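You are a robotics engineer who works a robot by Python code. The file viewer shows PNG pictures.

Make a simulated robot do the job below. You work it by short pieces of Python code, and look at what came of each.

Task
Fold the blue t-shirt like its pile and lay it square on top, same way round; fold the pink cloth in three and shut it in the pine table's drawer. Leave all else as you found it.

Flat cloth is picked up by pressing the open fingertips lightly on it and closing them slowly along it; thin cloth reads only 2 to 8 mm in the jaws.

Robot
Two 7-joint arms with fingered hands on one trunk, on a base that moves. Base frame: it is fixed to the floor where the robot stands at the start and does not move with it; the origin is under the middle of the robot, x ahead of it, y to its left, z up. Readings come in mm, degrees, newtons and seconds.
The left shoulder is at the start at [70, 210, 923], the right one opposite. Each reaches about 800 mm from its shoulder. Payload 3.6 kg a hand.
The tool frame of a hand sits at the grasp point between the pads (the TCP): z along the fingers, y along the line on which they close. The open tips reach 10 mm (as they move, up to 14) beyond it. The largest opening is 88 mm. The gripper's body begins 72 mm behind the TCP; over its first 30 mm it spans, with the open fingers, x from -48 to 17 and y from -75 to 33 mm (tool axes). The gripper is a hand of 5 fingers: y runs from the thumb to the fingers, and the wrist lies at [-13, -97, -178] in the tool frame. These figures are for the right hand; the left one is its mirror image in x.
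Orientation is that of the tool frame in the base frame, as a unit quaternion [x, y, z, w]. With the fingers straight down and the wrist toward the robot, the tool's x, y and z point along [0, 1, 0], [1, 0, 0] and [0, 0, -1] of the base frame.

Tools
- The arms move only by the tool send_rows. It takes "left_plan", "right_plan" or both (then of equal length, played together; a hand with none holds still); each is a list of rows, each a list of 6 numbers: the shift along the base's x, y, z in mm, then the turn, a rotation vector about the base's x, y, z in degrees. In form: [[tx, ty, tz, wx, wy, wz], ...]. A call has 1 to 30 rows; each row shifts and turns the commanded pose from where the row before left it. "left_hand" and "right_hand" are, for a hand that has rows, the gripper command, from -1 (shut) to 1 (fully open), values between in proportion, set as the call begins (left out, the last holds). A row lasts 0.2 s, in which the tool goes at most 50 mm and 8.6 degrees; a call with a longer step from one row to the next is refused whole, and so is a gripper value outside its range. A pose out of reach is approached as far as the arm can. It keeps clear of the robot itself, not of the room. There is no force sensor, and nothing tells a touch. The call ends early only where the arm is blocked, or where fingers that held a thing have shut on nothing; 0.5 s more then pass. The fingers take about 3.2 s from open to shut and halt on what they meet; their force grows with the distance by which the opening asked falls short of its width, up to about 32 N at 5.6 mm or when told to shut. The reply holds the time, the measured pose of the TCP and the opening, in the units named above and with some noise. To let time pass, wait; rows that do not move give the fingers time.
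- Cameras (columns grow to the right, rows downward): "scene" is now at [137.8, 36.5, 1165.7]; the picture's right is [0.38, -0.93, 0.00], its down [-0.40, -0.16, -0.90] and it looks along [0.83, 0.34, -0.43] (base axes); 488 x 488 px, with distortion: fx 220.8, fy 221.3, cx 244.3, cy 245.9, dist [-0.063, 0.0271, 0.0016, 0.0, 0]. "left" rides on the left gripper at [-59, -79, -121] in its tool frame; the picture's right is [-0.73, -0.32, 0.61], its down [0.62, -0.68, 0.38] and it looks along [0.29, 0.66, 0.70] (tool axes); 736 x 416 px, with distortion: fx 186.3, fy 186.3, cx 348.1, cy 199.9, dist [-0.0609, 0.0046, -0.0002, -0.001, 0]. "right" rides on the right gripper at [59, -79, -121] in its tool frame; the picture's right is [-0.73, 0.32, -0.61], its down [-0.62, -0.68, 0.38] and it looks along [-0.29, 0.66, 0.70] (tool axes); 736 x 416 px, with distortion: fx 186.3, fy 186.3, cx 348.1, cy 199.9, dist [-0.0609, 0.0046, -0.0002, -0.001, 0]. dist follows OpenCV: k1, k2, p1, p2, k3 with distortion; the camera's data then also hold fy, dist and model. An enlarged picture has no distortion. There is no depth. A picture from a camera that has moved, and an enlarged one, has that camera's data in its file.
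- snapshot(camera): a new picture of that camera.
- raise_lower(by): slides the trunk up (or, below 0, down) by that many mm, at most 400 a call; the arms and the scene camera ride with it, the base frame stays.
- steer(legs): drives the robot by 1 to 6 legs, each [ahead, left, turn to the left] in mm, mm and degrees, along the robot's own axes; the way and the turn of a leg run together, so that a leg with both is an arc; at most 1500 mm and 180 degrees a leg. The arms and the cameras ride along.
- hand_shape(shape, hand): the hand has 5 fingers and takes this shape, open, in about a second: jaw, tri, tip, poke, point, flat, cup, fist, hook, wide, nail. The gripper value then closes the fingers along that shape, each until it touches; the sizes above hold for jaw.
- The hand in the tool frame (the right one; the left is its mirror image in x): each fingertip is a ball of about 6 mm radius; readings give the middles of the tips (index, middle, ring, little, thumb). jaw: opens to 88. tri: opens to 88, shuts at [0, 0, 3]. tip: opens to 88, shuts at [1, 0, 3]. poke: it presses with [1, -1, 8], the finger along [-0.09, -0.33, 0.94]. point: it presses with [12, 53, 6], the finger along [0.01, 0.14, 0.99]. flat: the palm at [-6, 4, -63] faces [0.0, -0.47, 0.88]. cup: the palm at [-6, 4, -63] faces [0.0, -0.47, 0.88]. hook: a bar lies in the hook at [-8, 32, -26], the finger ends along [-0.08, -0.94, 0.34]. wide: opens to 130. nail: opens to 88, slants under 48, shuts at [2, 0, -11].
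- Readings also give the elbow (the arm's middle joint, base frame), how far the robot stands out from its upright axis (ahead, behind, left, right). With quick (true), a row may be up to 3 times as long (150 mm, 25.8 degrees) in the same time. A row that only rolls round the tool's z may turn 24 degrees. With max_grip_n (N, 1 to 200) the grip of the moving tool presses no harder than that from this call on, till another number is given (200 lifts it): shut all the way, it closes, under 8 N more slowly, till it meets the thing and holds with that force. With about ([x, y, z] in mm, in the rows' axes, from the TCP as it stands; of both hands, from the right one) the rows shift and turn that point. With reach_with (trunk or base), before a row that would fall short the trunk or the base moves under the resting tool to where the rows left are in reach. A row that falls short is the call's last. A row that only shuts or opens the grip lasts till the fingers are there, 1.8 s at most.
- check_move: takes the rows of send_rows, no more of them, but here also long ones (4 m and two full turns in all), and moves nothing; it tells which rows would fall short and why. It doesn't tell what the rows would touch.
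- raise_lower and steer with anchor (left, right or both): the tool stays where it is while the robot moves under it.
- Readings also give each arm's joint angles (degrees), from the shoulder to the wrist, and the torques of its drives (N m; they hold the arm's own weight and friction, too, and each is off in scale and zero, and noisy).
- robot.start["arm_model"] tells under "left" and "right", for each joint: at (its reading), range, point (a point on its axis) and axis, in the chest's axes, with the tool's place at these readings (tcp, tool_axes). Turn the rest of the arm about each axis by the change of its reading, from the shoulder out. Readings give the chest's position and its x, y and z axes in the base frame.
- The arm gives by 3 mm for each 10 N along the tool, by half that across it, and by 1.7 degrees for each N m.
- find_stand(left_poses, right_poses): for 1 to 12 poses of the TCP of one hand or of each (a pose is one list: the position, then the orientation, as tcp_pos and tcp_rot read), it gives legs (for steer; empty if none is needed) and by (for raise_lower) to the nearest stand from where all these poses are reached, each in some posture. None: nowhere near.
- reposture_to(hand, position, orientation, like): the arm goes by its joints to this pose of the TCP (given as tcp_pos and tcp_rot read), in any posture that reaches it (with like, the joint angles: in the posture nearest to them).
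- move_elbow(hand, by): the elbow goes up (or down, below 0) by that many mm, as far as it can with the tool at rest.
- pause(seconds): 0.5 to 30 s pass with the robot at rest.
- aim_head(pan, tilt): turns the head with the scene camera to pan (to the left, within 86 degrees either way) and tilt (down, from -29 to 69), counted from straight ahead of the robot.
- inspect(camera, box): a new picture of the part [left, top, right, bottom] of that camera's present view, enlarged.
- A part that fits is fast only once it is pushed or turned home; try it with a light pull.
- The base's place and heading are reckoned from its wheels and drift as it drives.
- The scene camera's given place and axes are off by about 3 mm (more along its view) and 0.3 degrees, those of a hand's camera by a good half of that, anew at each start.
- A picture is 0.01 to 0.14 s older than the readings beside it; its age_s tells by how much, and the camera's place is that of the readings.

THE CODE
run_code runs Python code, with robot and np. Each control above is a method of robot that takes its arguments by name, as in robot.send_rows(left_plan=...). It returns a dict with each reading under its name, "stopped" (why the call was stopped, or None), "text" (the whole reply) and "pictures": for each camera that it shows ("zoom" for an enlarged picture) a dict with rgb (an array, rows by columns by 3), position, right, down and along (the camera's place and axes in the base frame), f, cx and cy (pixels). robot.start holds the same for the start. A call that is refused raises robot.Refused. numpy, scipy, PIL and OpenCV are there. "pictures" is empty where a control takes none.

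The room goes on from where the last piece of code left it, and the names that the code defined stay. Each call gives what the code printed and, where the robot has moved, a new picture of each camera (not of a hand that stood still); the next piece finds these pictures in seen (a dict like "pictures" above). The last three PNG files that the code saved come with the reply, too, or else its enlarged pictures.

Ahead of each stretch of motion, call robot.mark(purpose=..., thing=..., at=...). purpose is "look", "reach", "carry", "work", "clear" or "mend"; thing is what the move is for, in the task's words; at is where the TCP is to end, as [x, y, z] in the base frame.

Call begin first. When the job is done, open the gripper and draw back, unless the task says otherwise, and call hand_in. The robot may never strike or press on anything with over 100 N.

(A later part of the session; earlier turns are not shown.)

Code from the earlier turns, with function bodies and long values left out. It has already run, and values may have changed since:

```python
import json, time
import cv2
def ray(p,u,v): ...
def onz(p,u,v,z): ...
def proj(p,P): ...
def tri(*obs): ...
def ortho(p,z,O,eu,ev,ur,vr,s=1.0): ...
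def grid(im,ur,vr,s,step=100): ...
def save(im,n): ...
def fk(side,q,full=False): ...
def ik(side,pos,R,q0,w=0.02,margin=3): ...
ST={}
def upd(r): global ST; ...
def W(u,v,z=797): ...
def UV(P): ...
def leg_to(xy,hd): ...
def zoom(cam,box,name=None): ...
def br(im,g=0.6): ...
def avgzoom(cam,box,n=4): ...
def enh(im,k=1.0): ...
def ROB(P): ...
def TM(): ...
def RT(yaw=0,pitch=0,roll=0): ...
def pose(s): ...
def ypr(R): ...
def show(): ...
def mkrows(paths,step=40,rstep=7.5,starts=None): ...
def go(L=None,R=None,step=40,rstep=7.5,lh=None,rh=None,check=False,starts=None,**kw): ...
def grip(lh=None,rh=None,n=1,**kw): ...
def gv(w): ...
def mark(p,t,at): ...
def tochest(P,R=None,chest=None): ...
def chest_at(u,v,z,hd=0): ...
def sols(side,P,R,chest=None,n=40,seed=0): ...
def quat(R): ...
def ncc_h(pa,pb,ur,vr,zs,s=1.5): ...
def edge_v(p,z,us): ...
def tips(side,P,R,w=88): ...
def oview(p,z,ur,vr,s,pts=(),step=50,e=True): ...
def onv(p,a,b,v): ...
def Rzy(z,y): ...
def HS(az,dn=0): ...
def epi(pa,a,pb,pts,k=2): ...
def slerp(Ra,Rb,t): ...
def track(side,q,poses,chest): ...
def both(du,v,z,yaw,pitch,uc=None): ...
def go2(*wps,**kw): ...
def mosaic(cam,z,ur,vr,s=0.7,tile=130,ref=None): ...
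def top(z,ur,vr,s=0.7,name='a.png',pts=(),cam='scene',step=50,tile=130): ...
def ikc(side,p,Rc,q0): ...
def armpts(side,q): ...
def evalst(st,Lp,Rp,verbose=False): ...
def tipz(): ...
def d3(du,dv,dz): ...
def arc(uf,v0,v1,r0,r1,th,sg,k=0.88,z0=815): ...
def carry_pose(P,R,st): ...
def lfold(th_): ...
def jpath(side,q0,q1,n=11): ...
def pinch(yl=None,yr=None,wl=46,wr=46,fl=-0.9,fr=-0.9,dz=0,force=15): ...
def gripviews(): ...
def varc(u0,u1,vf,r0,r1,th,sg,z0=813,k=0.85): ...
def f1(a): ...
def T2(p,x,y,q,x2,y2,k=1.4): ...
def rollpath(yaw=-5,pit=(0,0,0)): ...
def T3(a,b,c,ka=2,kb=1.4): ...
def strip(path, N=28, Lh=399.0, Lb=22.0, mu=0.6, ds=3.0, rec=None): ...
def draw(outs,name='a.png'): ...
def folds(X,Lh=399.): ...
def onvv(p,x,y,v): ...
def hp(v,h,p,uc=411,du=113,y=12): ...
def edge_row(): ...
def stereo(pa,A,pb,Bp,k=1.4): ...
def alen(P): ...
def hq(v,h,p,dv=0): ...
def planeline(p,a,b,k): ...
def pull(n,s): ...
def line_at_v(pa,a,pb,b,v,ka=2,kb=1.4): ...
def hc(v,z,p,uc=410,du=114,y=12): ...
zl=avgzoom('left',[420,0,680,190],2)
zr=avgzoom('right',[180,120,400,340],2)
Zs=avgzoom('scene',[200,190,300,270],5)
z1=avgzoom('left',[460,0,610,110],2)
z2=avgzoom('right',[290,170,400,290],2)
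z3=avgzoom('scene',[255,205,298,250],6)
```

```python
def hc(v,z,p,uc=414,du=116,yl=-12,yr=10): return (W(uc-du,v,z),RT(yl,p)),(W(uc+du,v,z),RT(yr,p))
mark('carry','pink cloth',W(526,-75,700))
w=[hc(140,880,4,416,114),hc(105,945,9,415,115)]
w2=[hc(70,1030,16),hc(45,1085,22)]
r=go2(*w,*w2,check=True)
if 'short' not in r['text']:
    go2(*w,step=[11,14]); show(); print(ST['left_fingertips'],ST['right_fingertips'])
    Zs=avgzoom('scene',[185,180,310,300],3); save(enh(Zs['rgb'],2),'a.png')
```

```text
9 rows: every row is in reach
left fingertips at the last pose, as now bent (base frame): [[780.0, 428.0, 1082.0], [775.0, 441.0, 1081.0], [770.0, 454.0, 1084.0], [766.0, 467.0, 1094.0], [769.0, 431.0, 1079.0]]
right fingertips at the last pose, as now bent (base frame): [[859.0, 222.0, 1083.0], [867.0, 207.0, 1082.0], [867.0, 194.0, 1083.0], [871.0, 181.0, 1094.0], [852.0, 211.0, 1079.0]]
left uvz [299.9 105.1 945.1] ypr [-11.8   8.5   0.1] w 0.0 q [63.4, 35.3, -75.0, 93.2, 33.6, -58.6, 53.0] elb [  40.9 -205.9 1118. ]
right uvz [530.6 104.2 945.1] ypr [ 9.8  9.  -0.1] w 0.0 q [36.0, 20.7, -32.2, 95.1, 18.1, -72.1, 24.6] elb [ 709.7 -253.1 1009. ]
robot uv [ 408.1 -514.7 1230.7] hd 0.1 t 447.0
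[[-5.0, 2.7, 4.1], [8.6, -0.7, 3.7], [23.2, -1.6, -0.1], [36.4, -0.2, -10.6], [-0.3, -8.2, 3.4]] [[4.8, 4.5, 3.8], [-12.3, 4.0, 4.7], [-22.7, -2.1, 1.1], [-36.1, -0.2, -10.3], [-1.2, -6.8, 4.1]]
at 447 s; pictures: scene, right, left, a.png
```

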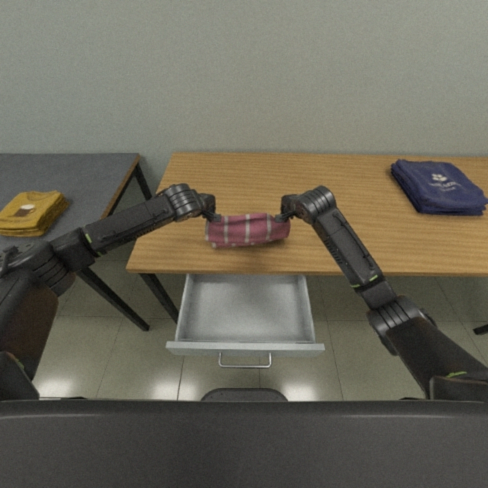

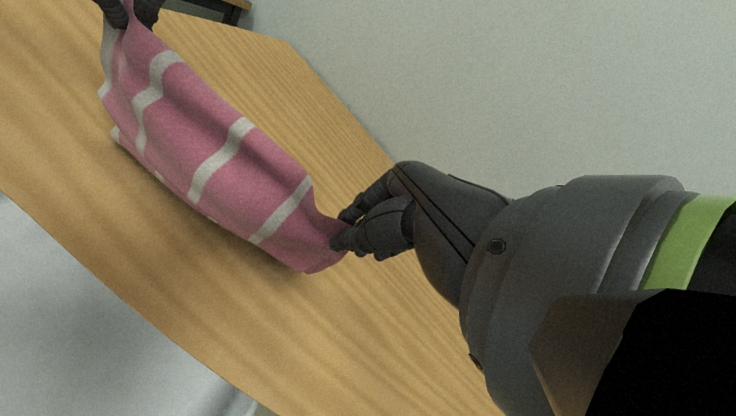

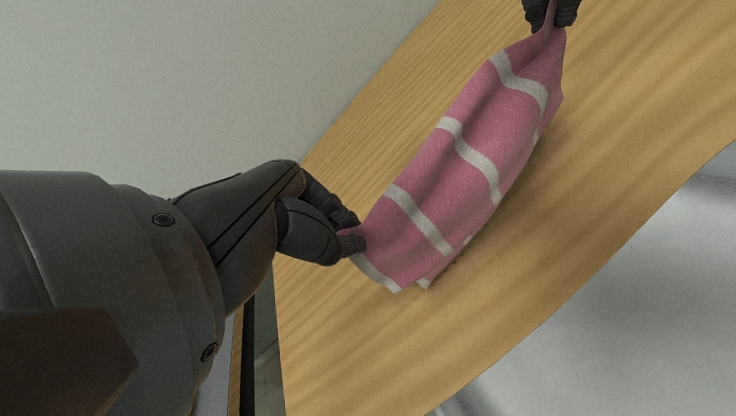

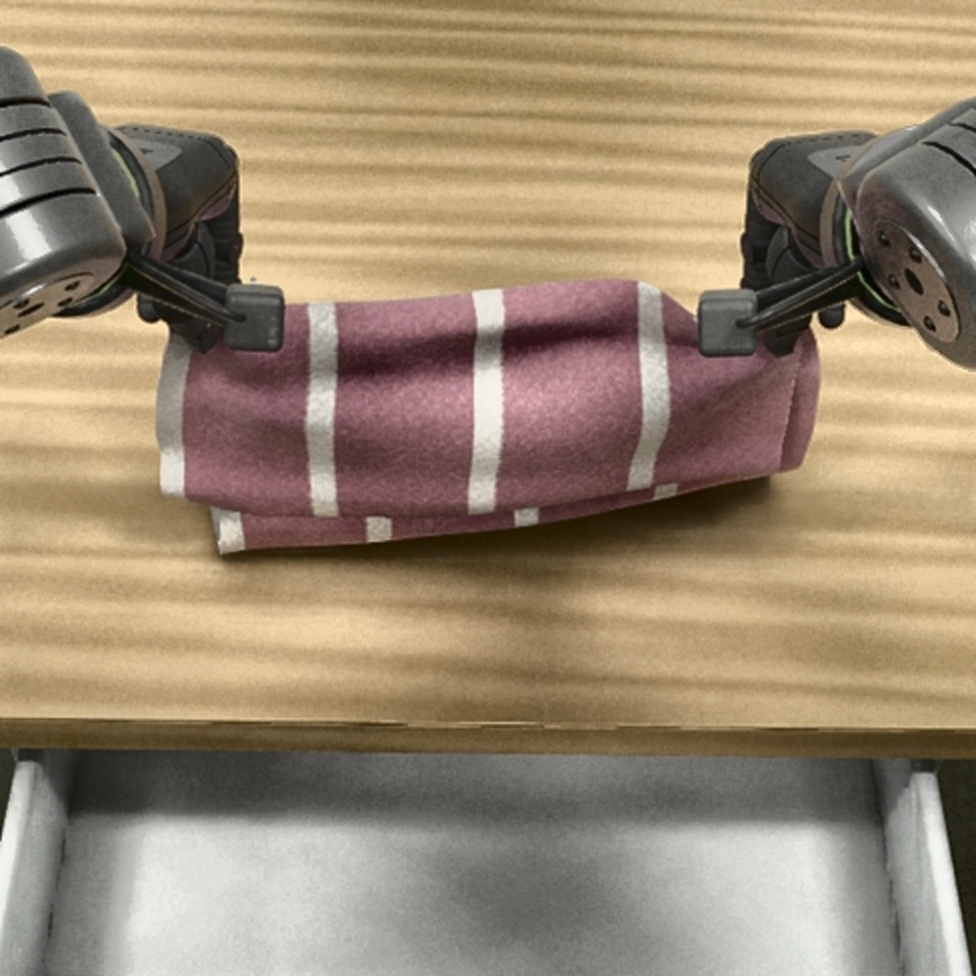

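```python
w2=[hc(105,1020,16),hc(90,1085,22)]
go2(*w2,step=[15,13]); show()
Zs=avgzoom('scene',[185,165,310,290],3); save(enh(Zs['rgb'],2),'a.png')
zl=avgzoom('left',[335,20,700,385],2); zr=avgzoom('right',[20,15,365,385],2)
save(enh(zl['rgb'],1.4),'b.png'); save(enh(zr['rgb'],1.4),'c.png')
```

```text
left uvz [ 298.2   89.7 1085.2] ypr [-12.   22.4  -0. ] w 0.0 q [70.0, 42.5, -68.5, 111.1, 30.6, -66.0, 58.0] elb [   8.  -213.8 1158. ]
right uvz [ 530.    90.3 1085.2] ypr [10.  22.   0.1] w 0.0 q [45.2, 28.8, -34.4, 112.0, 21.4, -78.5, 34.0] elb [ 749.1 -230.4 1054. ]
robot uv [ 408.1 -514.7 1231.4] hd 0.1 t 449.6
at 451 s; pictures: scene, right, left, a.png, b.png, c.png
```

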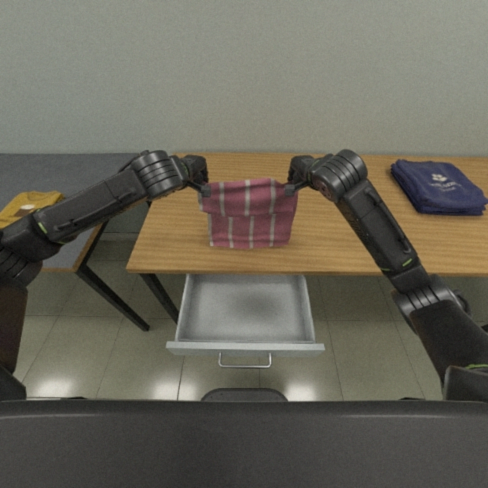

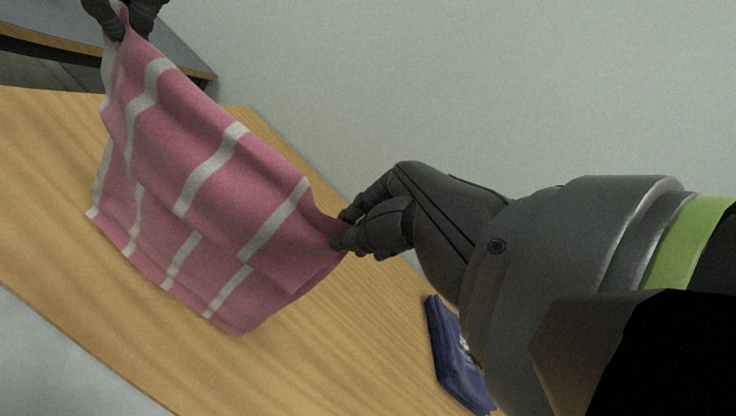

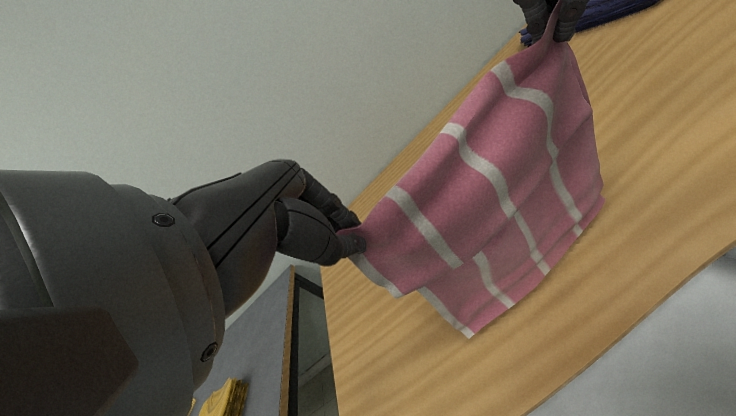

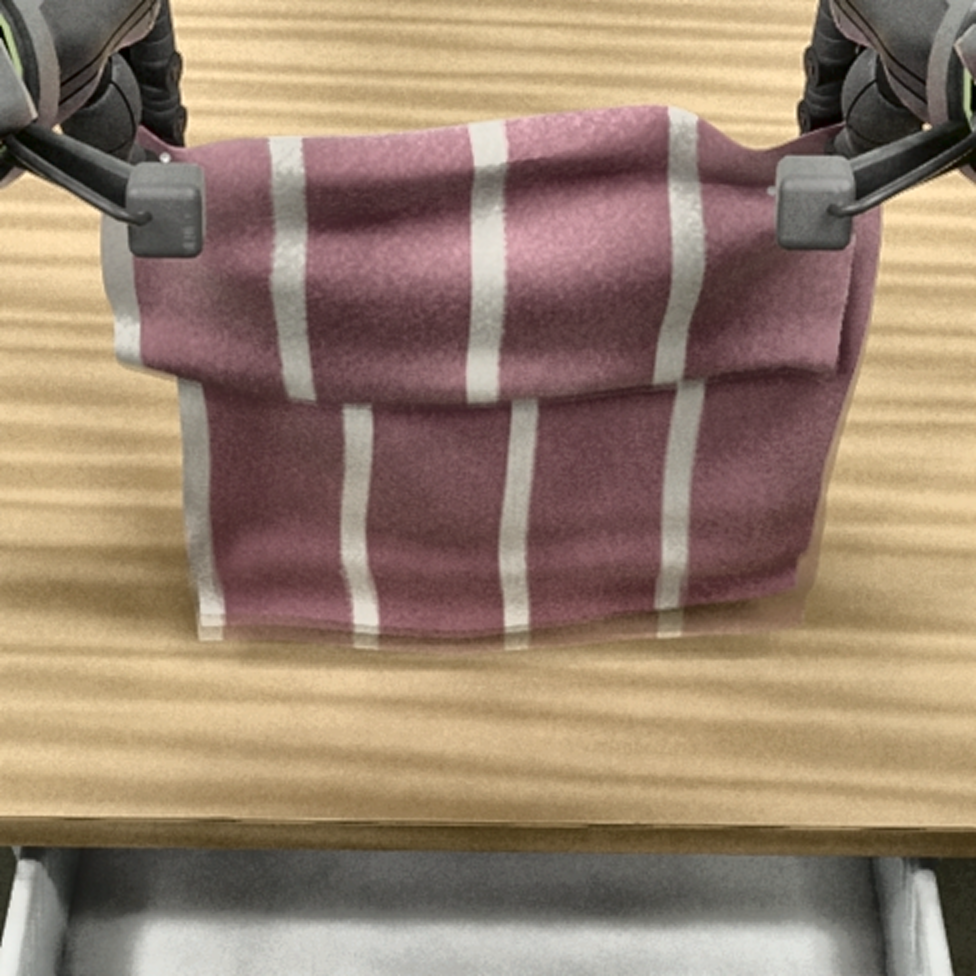

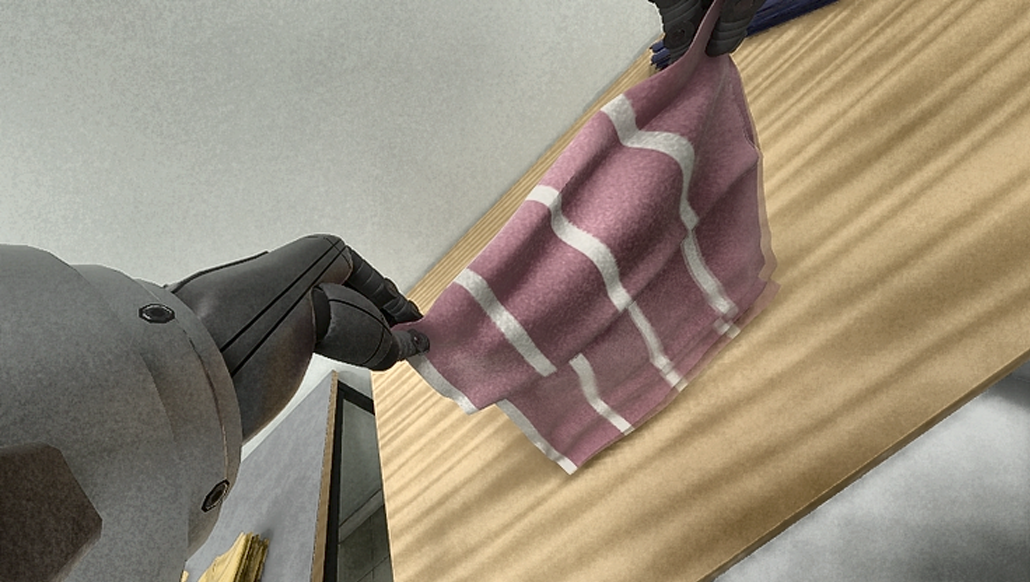

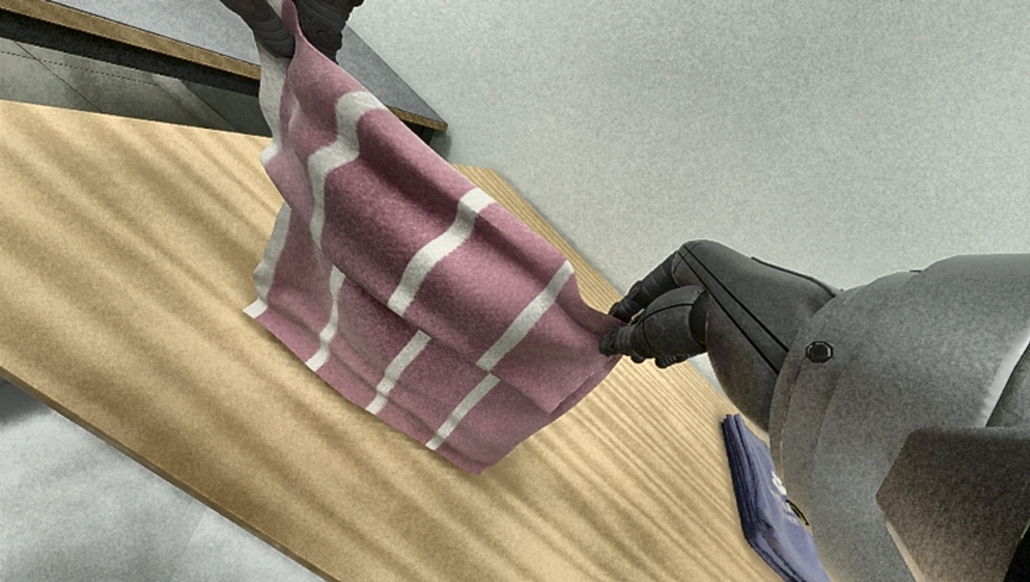

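```python
Zs=avgzoom('scene',[185,165,310,290],3); save(enh(Zs['rgb'],2),'a.png')
zl=avgzoom('left',[335,20,700,385],2); zr=avgzoom('right',[20,15,365,385],2)
save(enh(zl['rgb'],1.4),'b.png'); save(enh(zr['rgb'],1.4),'c.png')
```

```text
at 451 s; pictures: a.png, b.png, c.png
```

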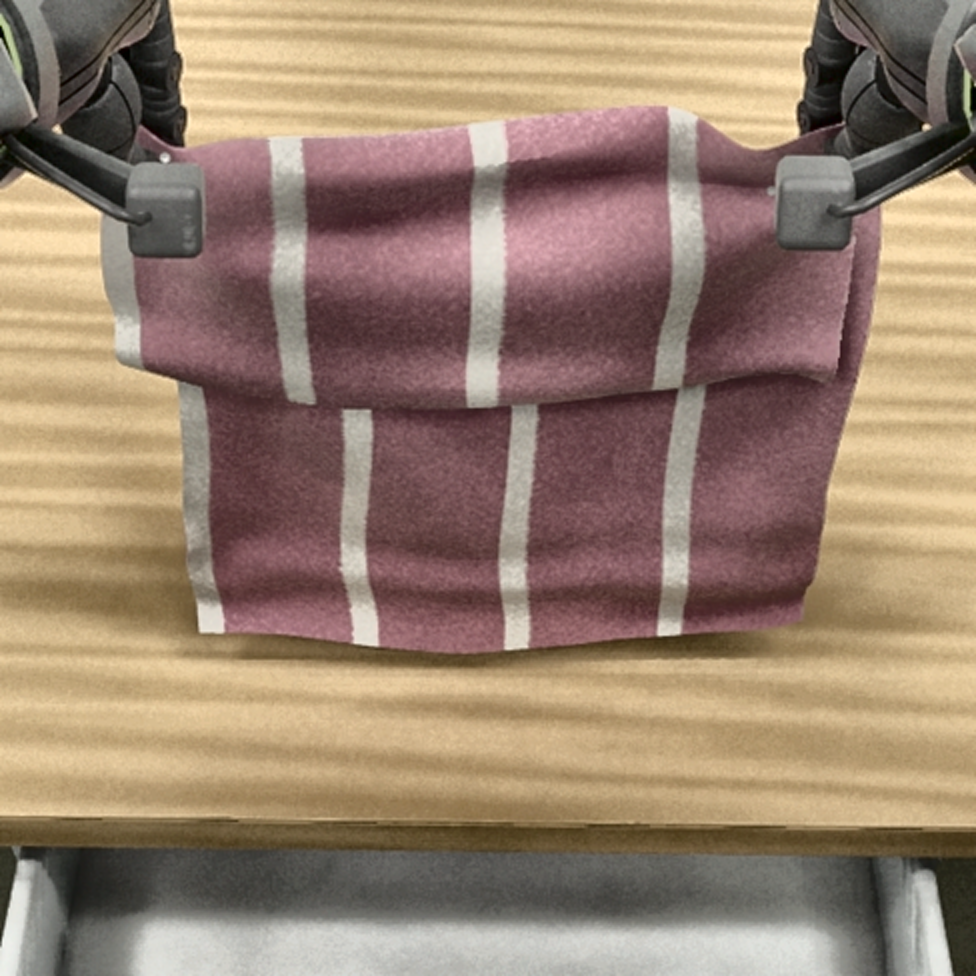

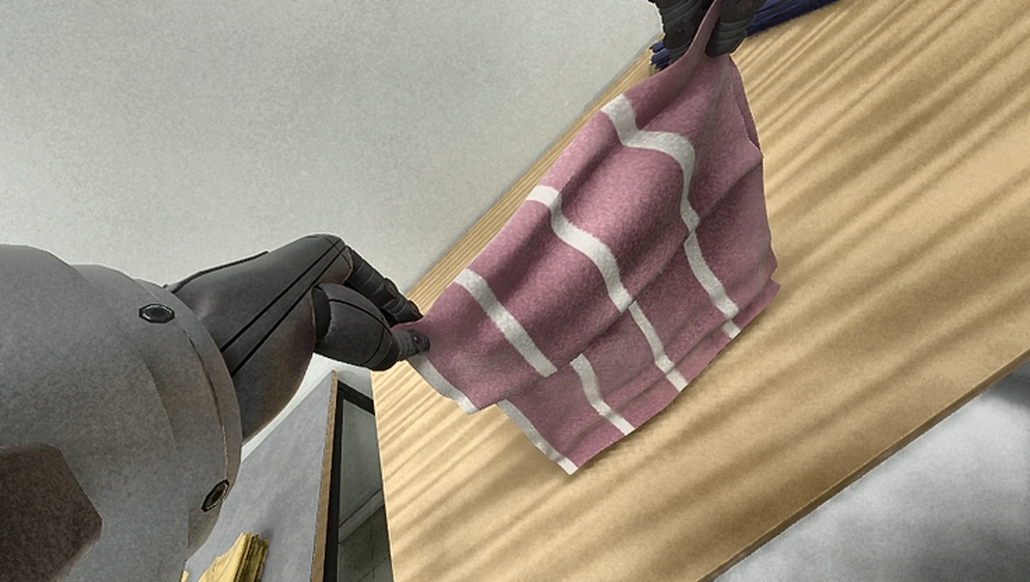

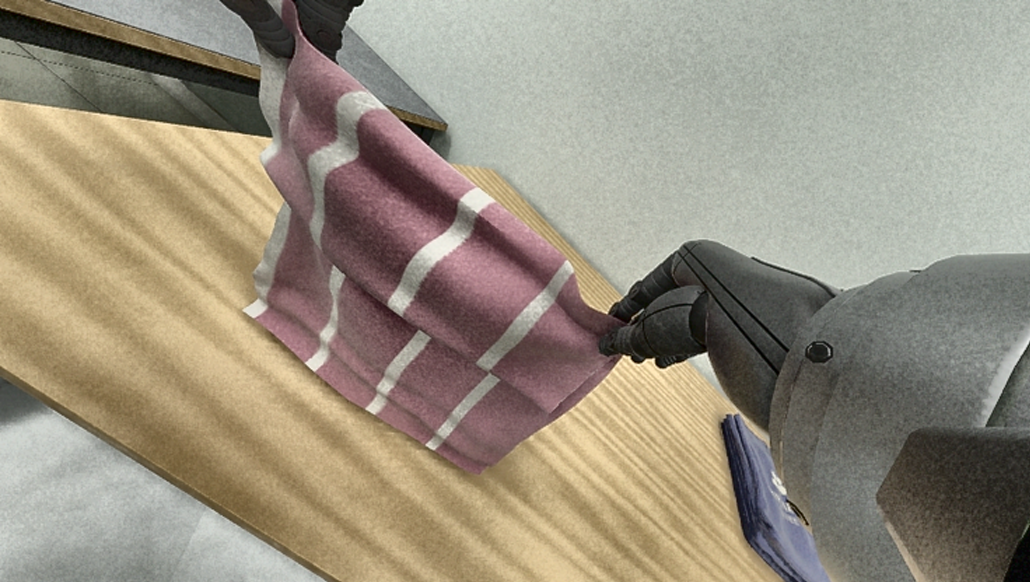

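```python
for nm,a,b,c in [('A L',(199,632),(570,474),(243,311)),('A s2',(366,645),(628,431),(312,367)),('A s3',(516,649),(682,388),(371,412)),('A s4',(669,635),(734,335),(430,446)),('A R',(803,622),(780,286),(479,473)),
                 ('C s2',(302,403),(549,373),(316,245)),('C s3',(482,407),(623,307),(396,312)),('C s4',(668,389),(694,229),(482,367)),('C R',(836,379),(762,156),(548,414)),('C L',(118,358),(470,413),(262,162)),
                 ('top s2',(285,139),(463,275),(374,100)),('top s3',(487,123),(535,191),(485,195)),('top s4',(681,109),(613,102),(570,265))]:
    print(nm,*T3(a,b,c))
```

```text
A L [284.1  86.2 824.4] [0.5, 1.0, 0.5]
A s2 [359.3  86.5 815.6] [0.6, 0.7, 0.8]
A s3 [428.8  87.5 811.4] [0.0, 0.8, 0.8]
A s4 [498.2  89.9 820.8] [1.0, 0.9, 1.8]
A R [558.7  93.7 827. ] [1.7, 1.3, 2.6]
C s2 [341.5  82.4 974.8] [1.4, 1.0, 0.6]
C s3 [411.6  78.9 978.7] [2.5, 1.9, 1.0]
C s4 [482.1  82.8 985.5] [3.1, 1.7, 1.8]
C R [545.6  86.1 988.8] [3.8, 2.5, 1.7]
C L [270.8  97.9 982.2] [0.5, 0.7, 0.2]
top s2 [ 344.8   88.6 1089.5] [0.3, 0.3, 0.2]
top s3 [ 412.4   97.2 1090.1] [0.3, 0.7, 0.4]
top s4 [ 477.    98.5 1095. ] [0.5, 0.3, 0.3]
at 451 s; pictures: none, as the robot has not moved
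```

```python
FZ=688
def hd(v,h,p,uc=403,du=118): return hc(v,FZ+h,p,uc,du,-14,14)
w=[hc(-25,1090,24,405,118,-13,13),hd(-36,298,21)]
w2=[hd(-42,272,20),hd(-72,252,20),hd(-112,221,19),hd(-176,149,16),hd(-179,131,15),hd(-147,105,12,407),hd(-113,64,8,411),hd(-88,32,4,413),hd(-68,18,2,413)]
r=go2(*w,*w2,check=True)
if 'short' not in r['text']:
    go2(*w,step=[14,14]); show()
    time.sleep(2)
    Zs=avgzoom('scene',[160,215,340,375],3); save(enh(Zs['rgb'],2),'a.png')
```

```text
21 rows: every row is in reach
left fingertips at the last pose, as now bent (base frame): [[672.0, 390.0, 702.0], [667.0, 404.0, 701.0], [664.0, 417.0, 705.0], [664.0, 431.0, 715.0], [661.0, 394.0, 702.0]]
right fingertips at the last pose, as now bent (base frame): [[752.0, 181.0, 702.0], [760.0, 166.0, 700.0], [762.0, 154.0, 704.0], [771.0, 144.0, 715.0], [746.0, 170.0, 701.0]]
left uvz [284.3 -36.3 985.5] ypr [-14.   20.8  -0.1] w 0.0 q [53.4, 55.2, -75.4, 133.9, 10.8, -67.2, 71.8] elb [ -40.7 -284.2 1119. ]
right uvz [520.2 -36.7 985.4] ypr [13.8 21.3  0.3] w 0.0 q [50.2, 53.7, -72.5, 134.3, 9.2, -69.0, 70.9] elb [ 847.3 -282.1 1107. ]
robot uv [ 408.1 -514.7 1231. ] hd 0.1 t 455.1
at 456 s; pictures: scene, right, left, a.png
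```

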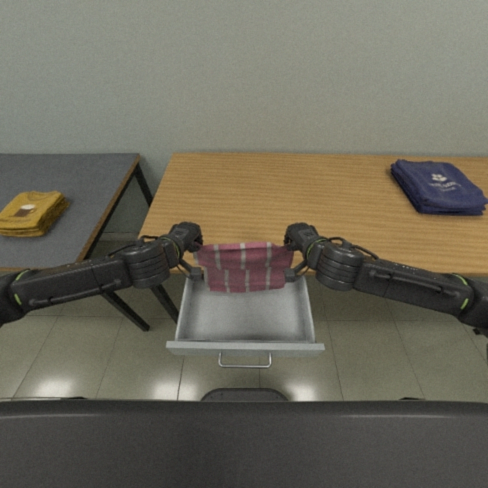

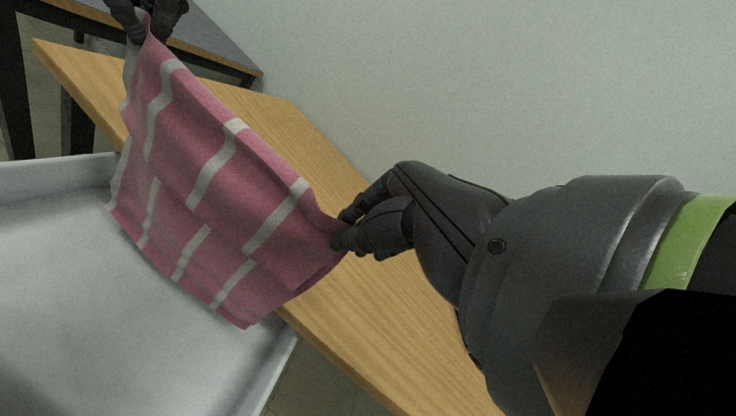

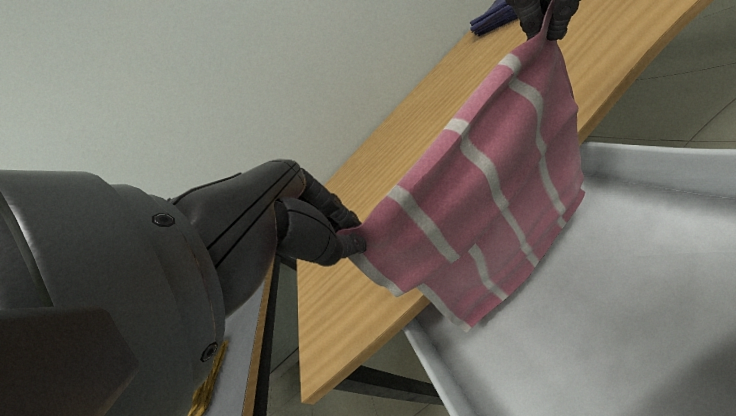

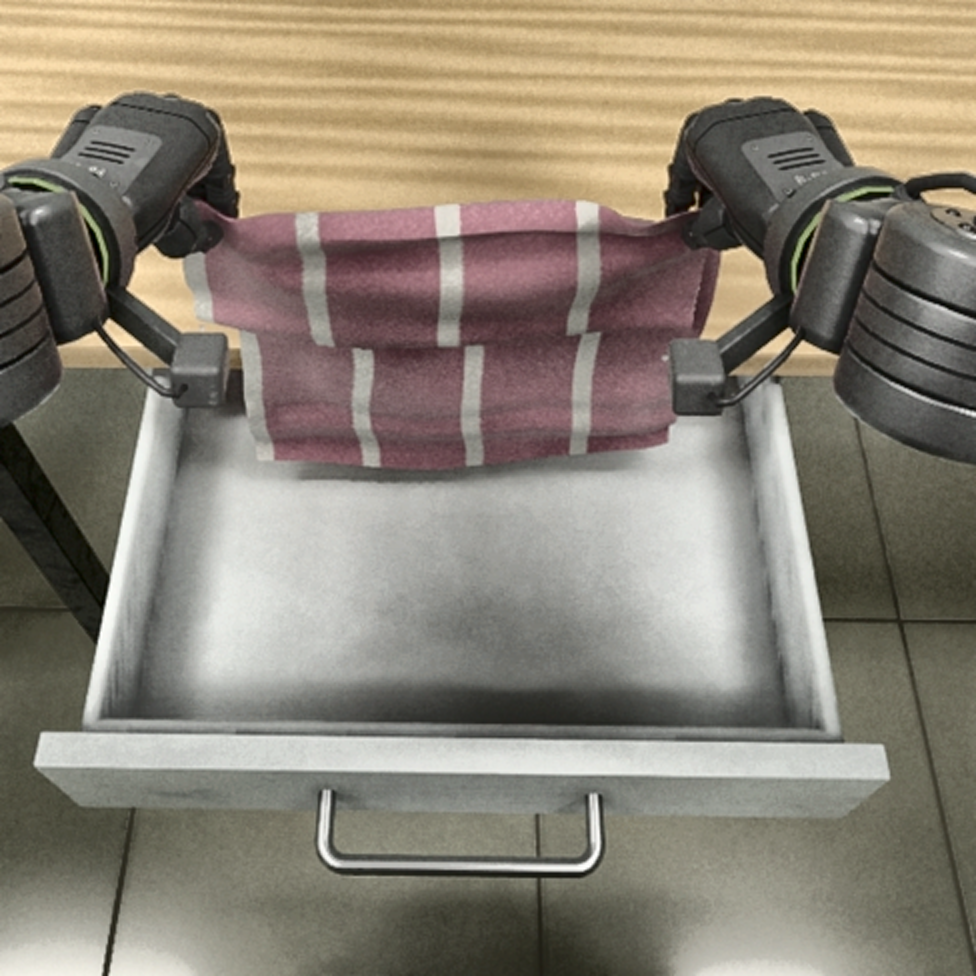

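```python
show()
r=robot.snapshot(camera='scene')
from PIL import Image
Image.fromarray(r['pictures']['scene']['rgb']).resize((976,976)).save('s.png')
```

```text
left uvz [284.3 -36.3 985.5] ypr [-14.   20.8  -0.1] w 0.0 q [53.4, 55.2, -75.4, 133.9, 10.8, -67.2, 71.8] elb [ -40.7 -284.2 1119. ]
right uvz [520.2 -36.7 985.4] ypr [13.8 21.3  0.3] w 0.0 q [50.2, 53.7, -72.5, 134.3, 9.2, -69.0, 70.9] elb [ 847.3 -282.1 1107. ]
robot uv [ 408.1 -514.7 1231. ] hd 0.1 t 455.1
at 456 s; pictures: s.png
```

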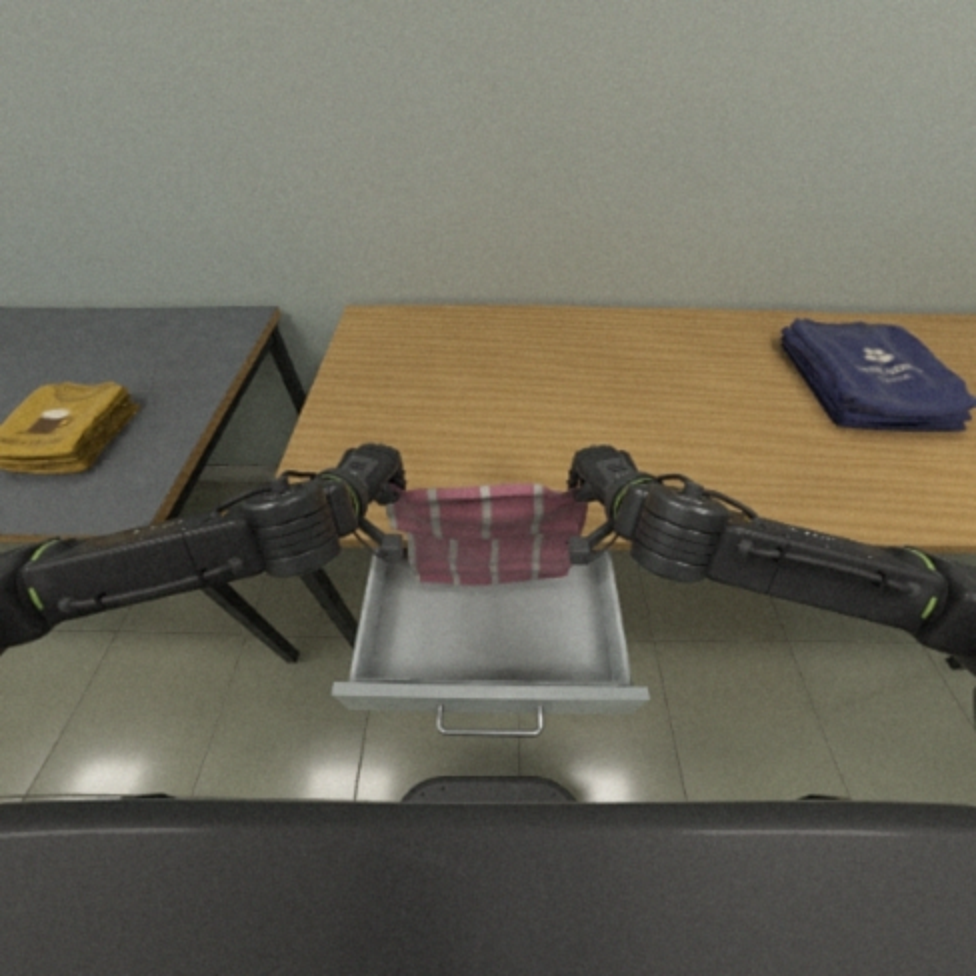

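```python
print(FZ,[ (np.round(UV(w[0][0])),np.round(UV(w[1][0]))) for w in w2])
mark('carry','pink cloth',w2[-1][1][0])
r=go2(*w2[:5],step=12); print(r['text'][:200]); show()
r=robot.inspect(camera='scene',box=[150,220,340,380]); Image.fromarray(r['pictures']['zoom']['rgb']).save('z.png')
```

```text
688 [(array([285., -42., 960.]), array([521., -42., 960.])), (array([285., -72., 940.]), array([521., -72., 940.])), (array([ 285., -112.,  909.]), array([ 521., -112.,  909.])), (array([ 285., -176.,  837.]), array([ 521., -176.,  837.])), (array([ 285., -179.,  819.]), array([ 521., -179.,  819.])), (array([ 289., -147.,  793.]), array([ 525., -147.,  793.])), (array([ 293., -113.,  752.]), array([ 529., -113.,  752.])), (array([295., -88., 720.]), array([531., -88., 720.])), (array([295., -68., 706.]), array([531., -68., 706.]))]
time: 461.7
left_tcp_pos: [560.6, 365.6, 819.2]
left_tcp_rot: [0.661, 0.738, 0.099, 0.091]
left_width: 0.0
left_shape: jaw
left_fingertips: [[-5.0, 2.7, 4.1], [8.6, -0.7, 3.7], [23.2, -1.6, -0.1], [36
left uvz [ 285.1 -179.1  819.2] ypr [-14.2  15.5  -0.2] w 0.0 q [26.6, 54.8, -90.0, 131.2, -26.8, -66.3, 87.4] elb [ -38.3 -357.7 1052. ]
right uvz [ 521.2 -178.7  819.2] ypr [14.3 14.7 -0.4] w 0.0 q [24.4, 53.4, -87.3, 131.3, -25.7, -67.6, 84.8] elb [ 845.8 -357.3 1044. ]
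robot uv [ 408.1 -514.7 1231.1] hd 0.1 t 461.7
at 462 s; pictures: scene, right, left, z.png
```

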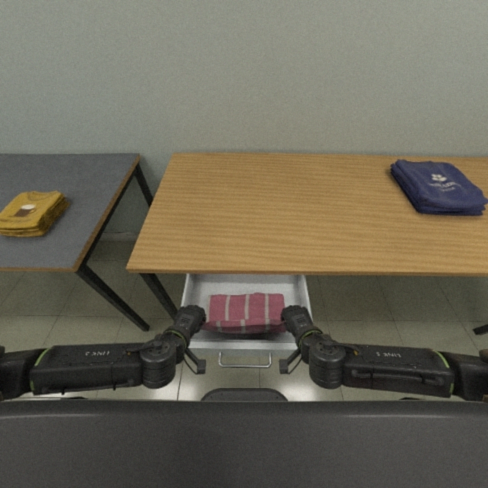

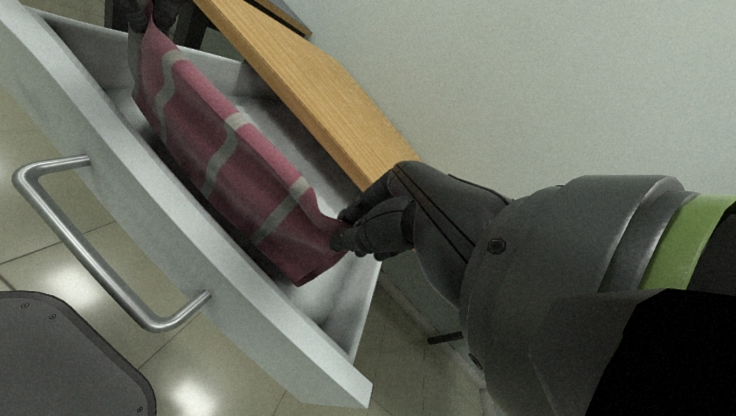

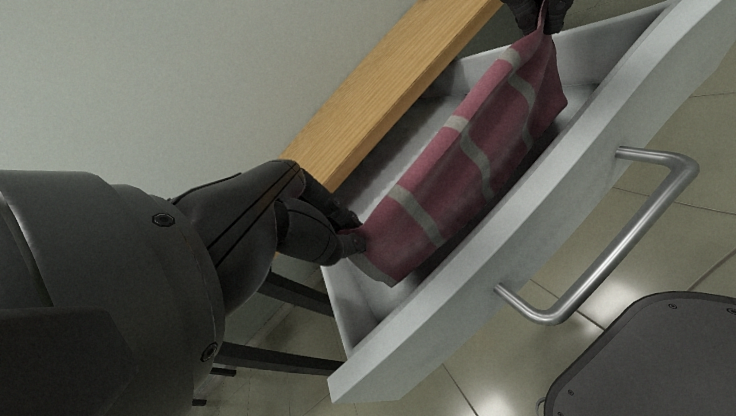

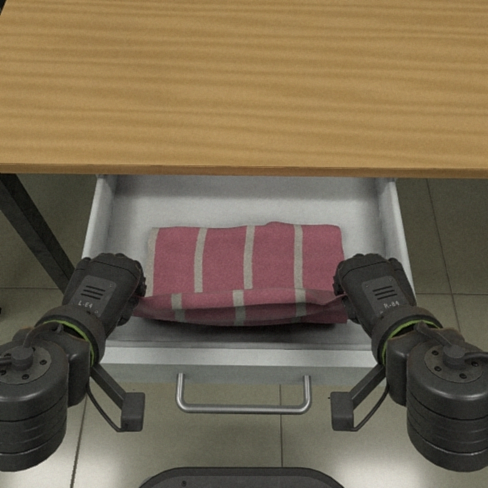

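```python
top(FZ+2,(200,620),(-260,40),2.2,'t.png')
```

```text
at 462 s; pictures: t.png
```

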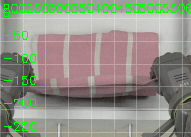

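```python
top(FZ+2,(200,620),(-260,40),0.45,'t.png',step=20)
```

```text
at 462 s; pictures: t.png
```

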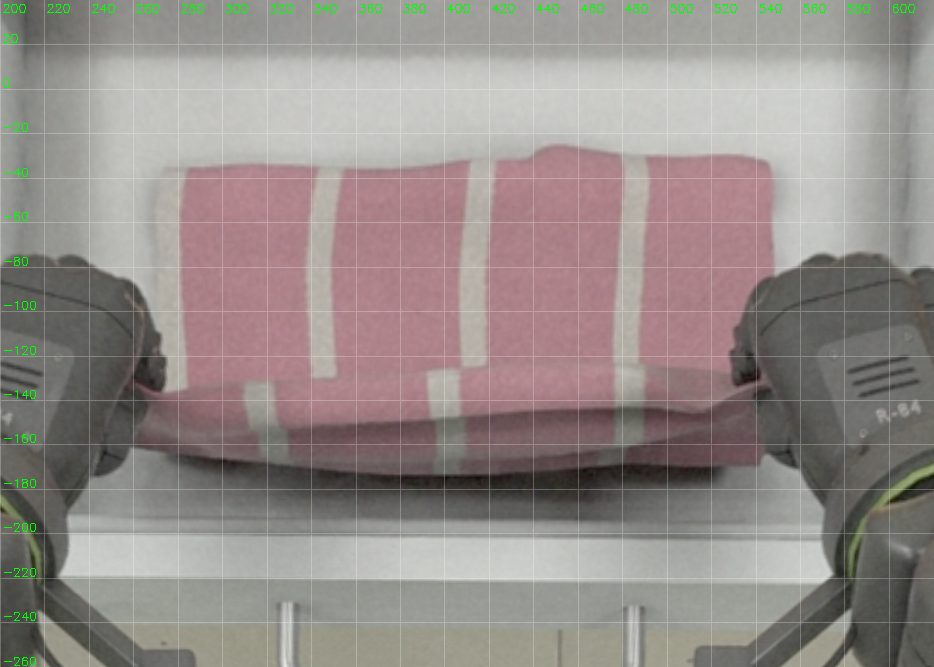

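```python
Zs=zoom('scene',[190,270,300,380]); zl=zoom('left',[330,0,630,300]); zr=zoom('right',[100,0,400,300])
print(T3(None,((567-330)/300*zl['rgb'].shape[1],103/300*zl['rgb'].shape[0]),((299-100)/300*zr['rgb'].shape[1],286/300*zr['rgb'].shape[0]),kb=1))
w3=[hd(-146,105,12,406),hd(-111,64,8,410),hd(-84,33,4,412)]
r=go2(*w3,step=10); print(r['stopped']); show()
top(FZ+5,(200,620),(-260,40),0.45,'t.png',step=20)
```

```text
(array([ 550.1, -210.1,  746.9]), [31.3, 31.3])
None
left uvz [294.3 -83.4 721.5] ypr [-13.8   3.8   0.3] w 0.0 q [36.2, 40.0, -88.3, 99.9, -3.4, -51.0, 79.5] elb [  20.5 -297.5 1027. ]
right uvz [529.8 -83.6 720.8] ypr [14.   4.2 -0. ] w 0.0 q [34.1, 42.2, -86.0, 100.5, -4.2, -49.1, 78.9] elb [ 800.6 -304.1 1028. ]
robot uv [ 408.1 -514.7 1230.8] hd 0.1 t 465.5
at 465 s; pictures: scene, right, left, t.png
```

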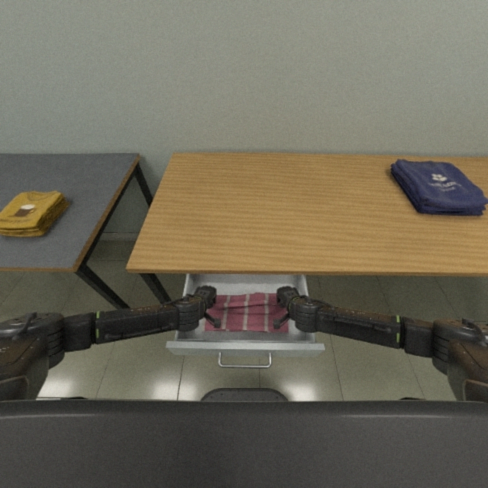

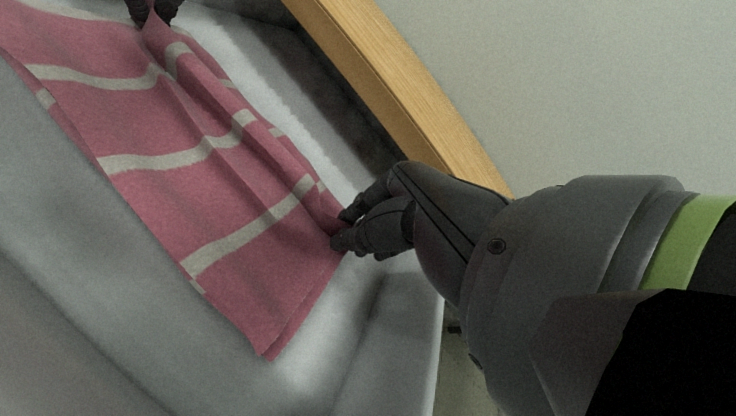

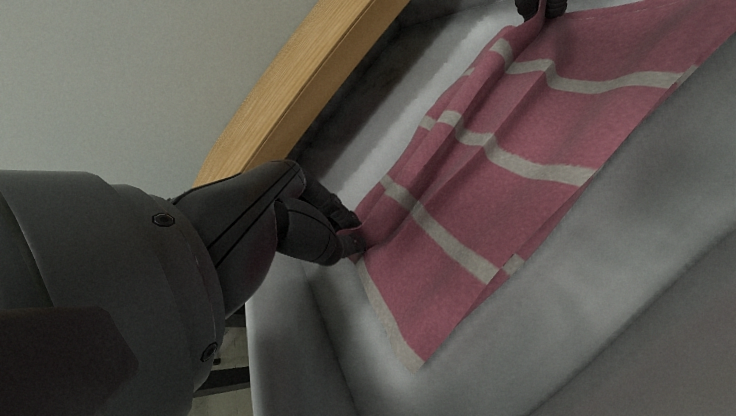

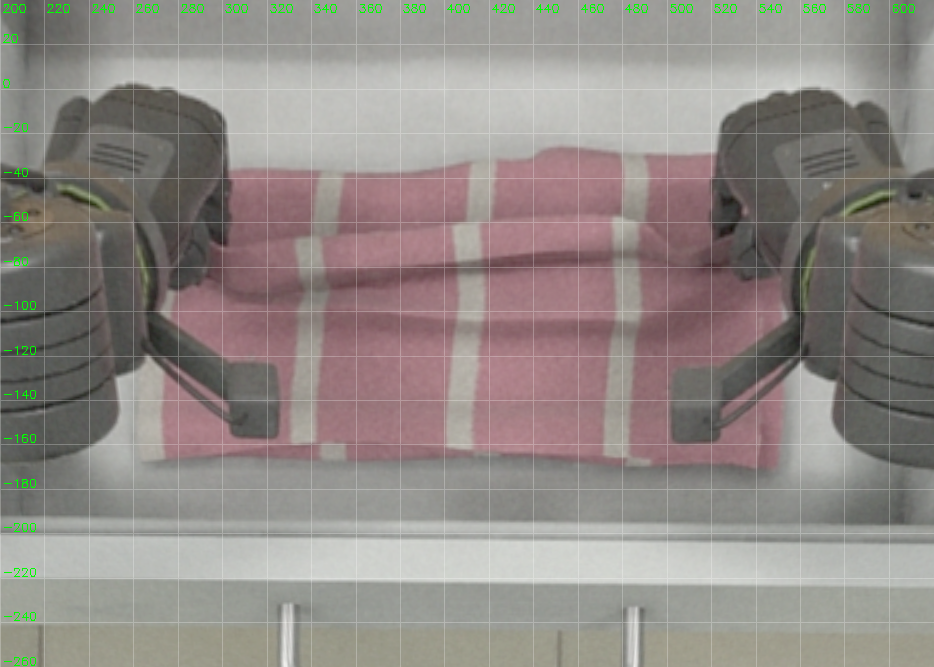

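```python
r=go2(hd(-70,24,4,413),hd(-55,20,5,414),step=6); print(r['stopped']); show()
top(FZ+5,(200,620),(-260,40),0.45,'t.png',step=20); gripviews()
```

```text
None
left uvz [296.1 -55.5 708.2] ypr [-14.3   4.7   0.1] w 0.0 q [38.1, 36.9, -88.8, 92.1, -2.7, -45.6, 79.8] elb [  34.9 -284.8 1024. ]
right uvz [532.  -56.  708.5] ypr [14.   4.6 -0.1] w 0.0 q [35.5, 39.4, -85.3, 93.1, -2.6, -44.4, 77.6] elb [ 788.3 -294.2 1024. ]
robot uv [ 408.1 -514.7 1230.7] hd 0.1 t 467.2
at 467 s; pictures: scene, right, left, t.png, g.png
```

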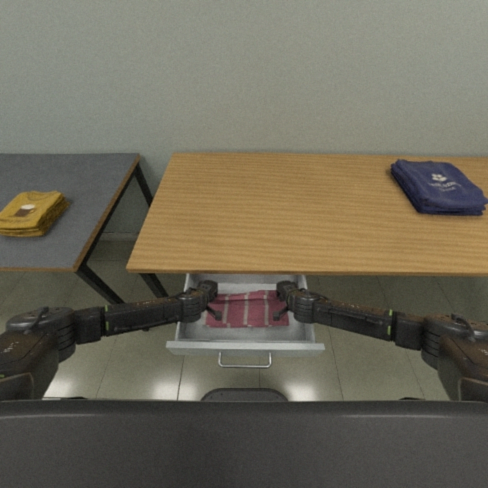

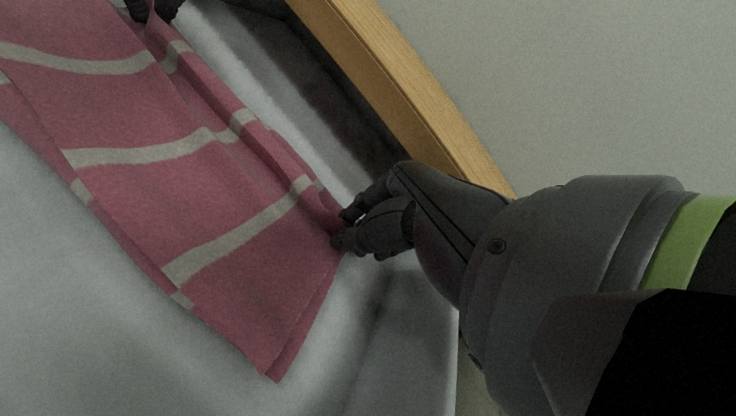

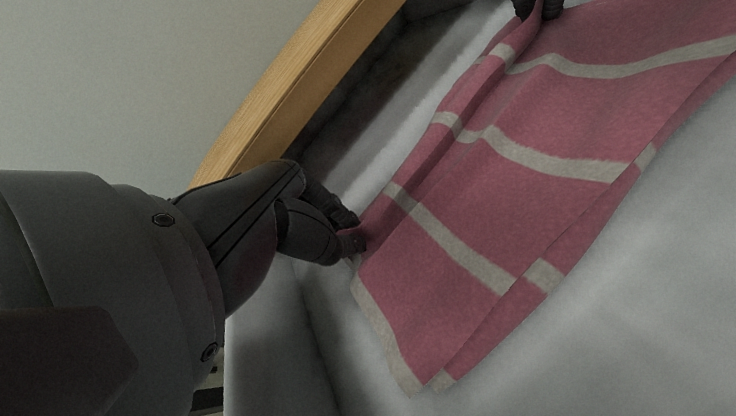

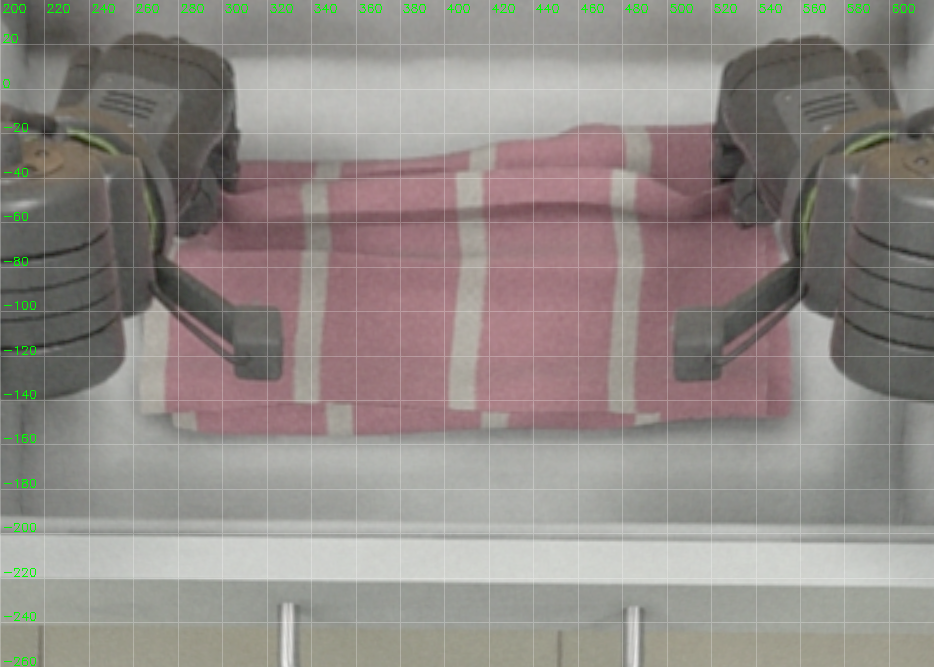

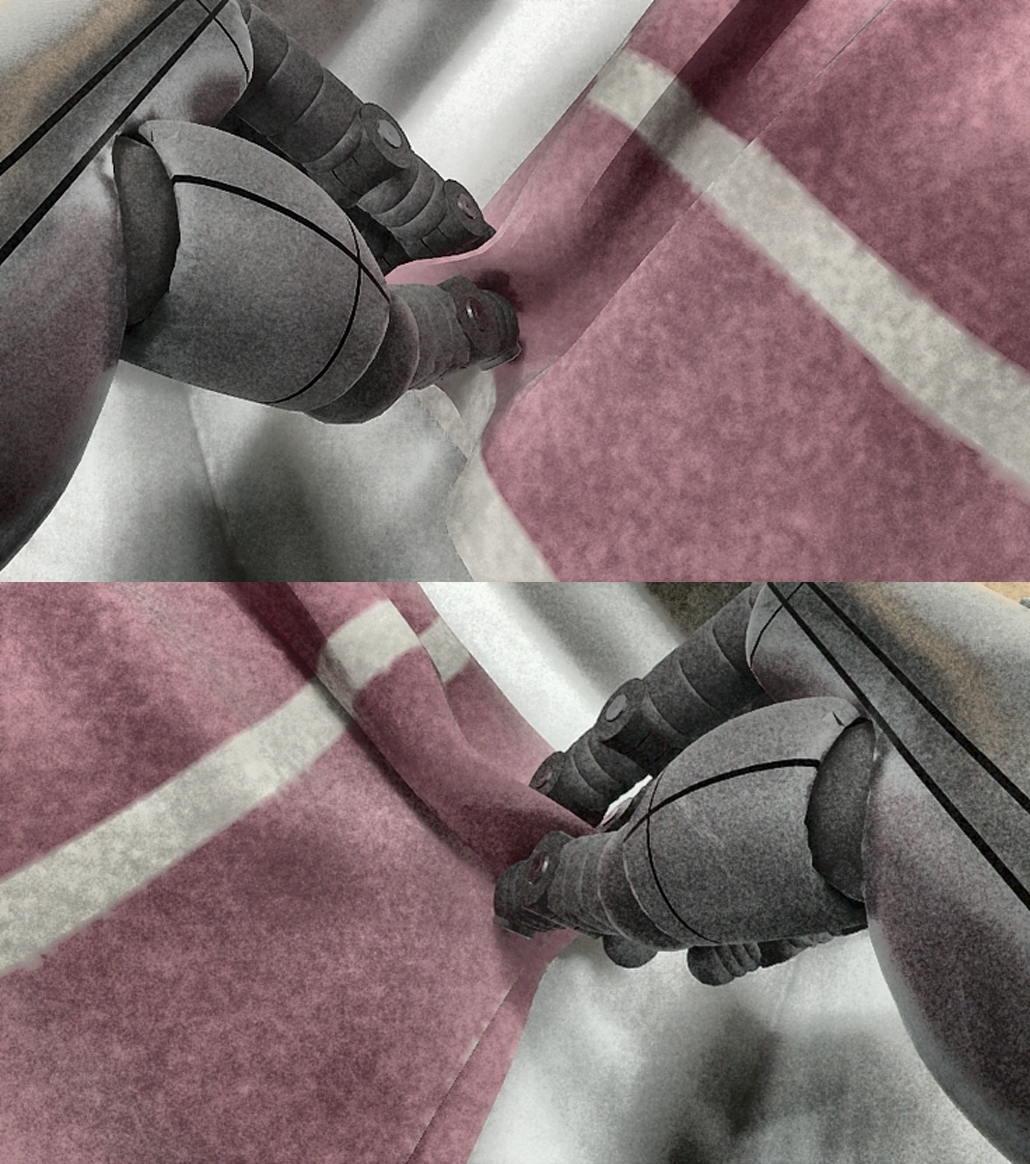

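```python
Zs=zoom('scene',[195,272,295,345]); zl=zoom('left',[360,0,660,300]); zr=zoom('right',[80,0,380,300])
print(Zs['rgb'].shape,zl['rgb'].shape,Zs['position'],UV(Zs['position']))
up=lambda a,k: cv2.resize(a,None,fx=k,fy=k,interpolation=cv2.INTER_CUBIC)
save(up(enh(Zs['rgb'],1),2) if False else up(Zs['rgb'],2),'a.png'); save(enh(zl['rgb'],1.4),'b.png'); save(enh(zr['rgb'],1.4),'c.png')
```

```text
(488, 488, 3) (416, 736, 3) [ 407.4  179.1 1434.6] [ 406.2 -387.9 1434.6]
at 467 s; pictures: a.png, b.png, c.png
```

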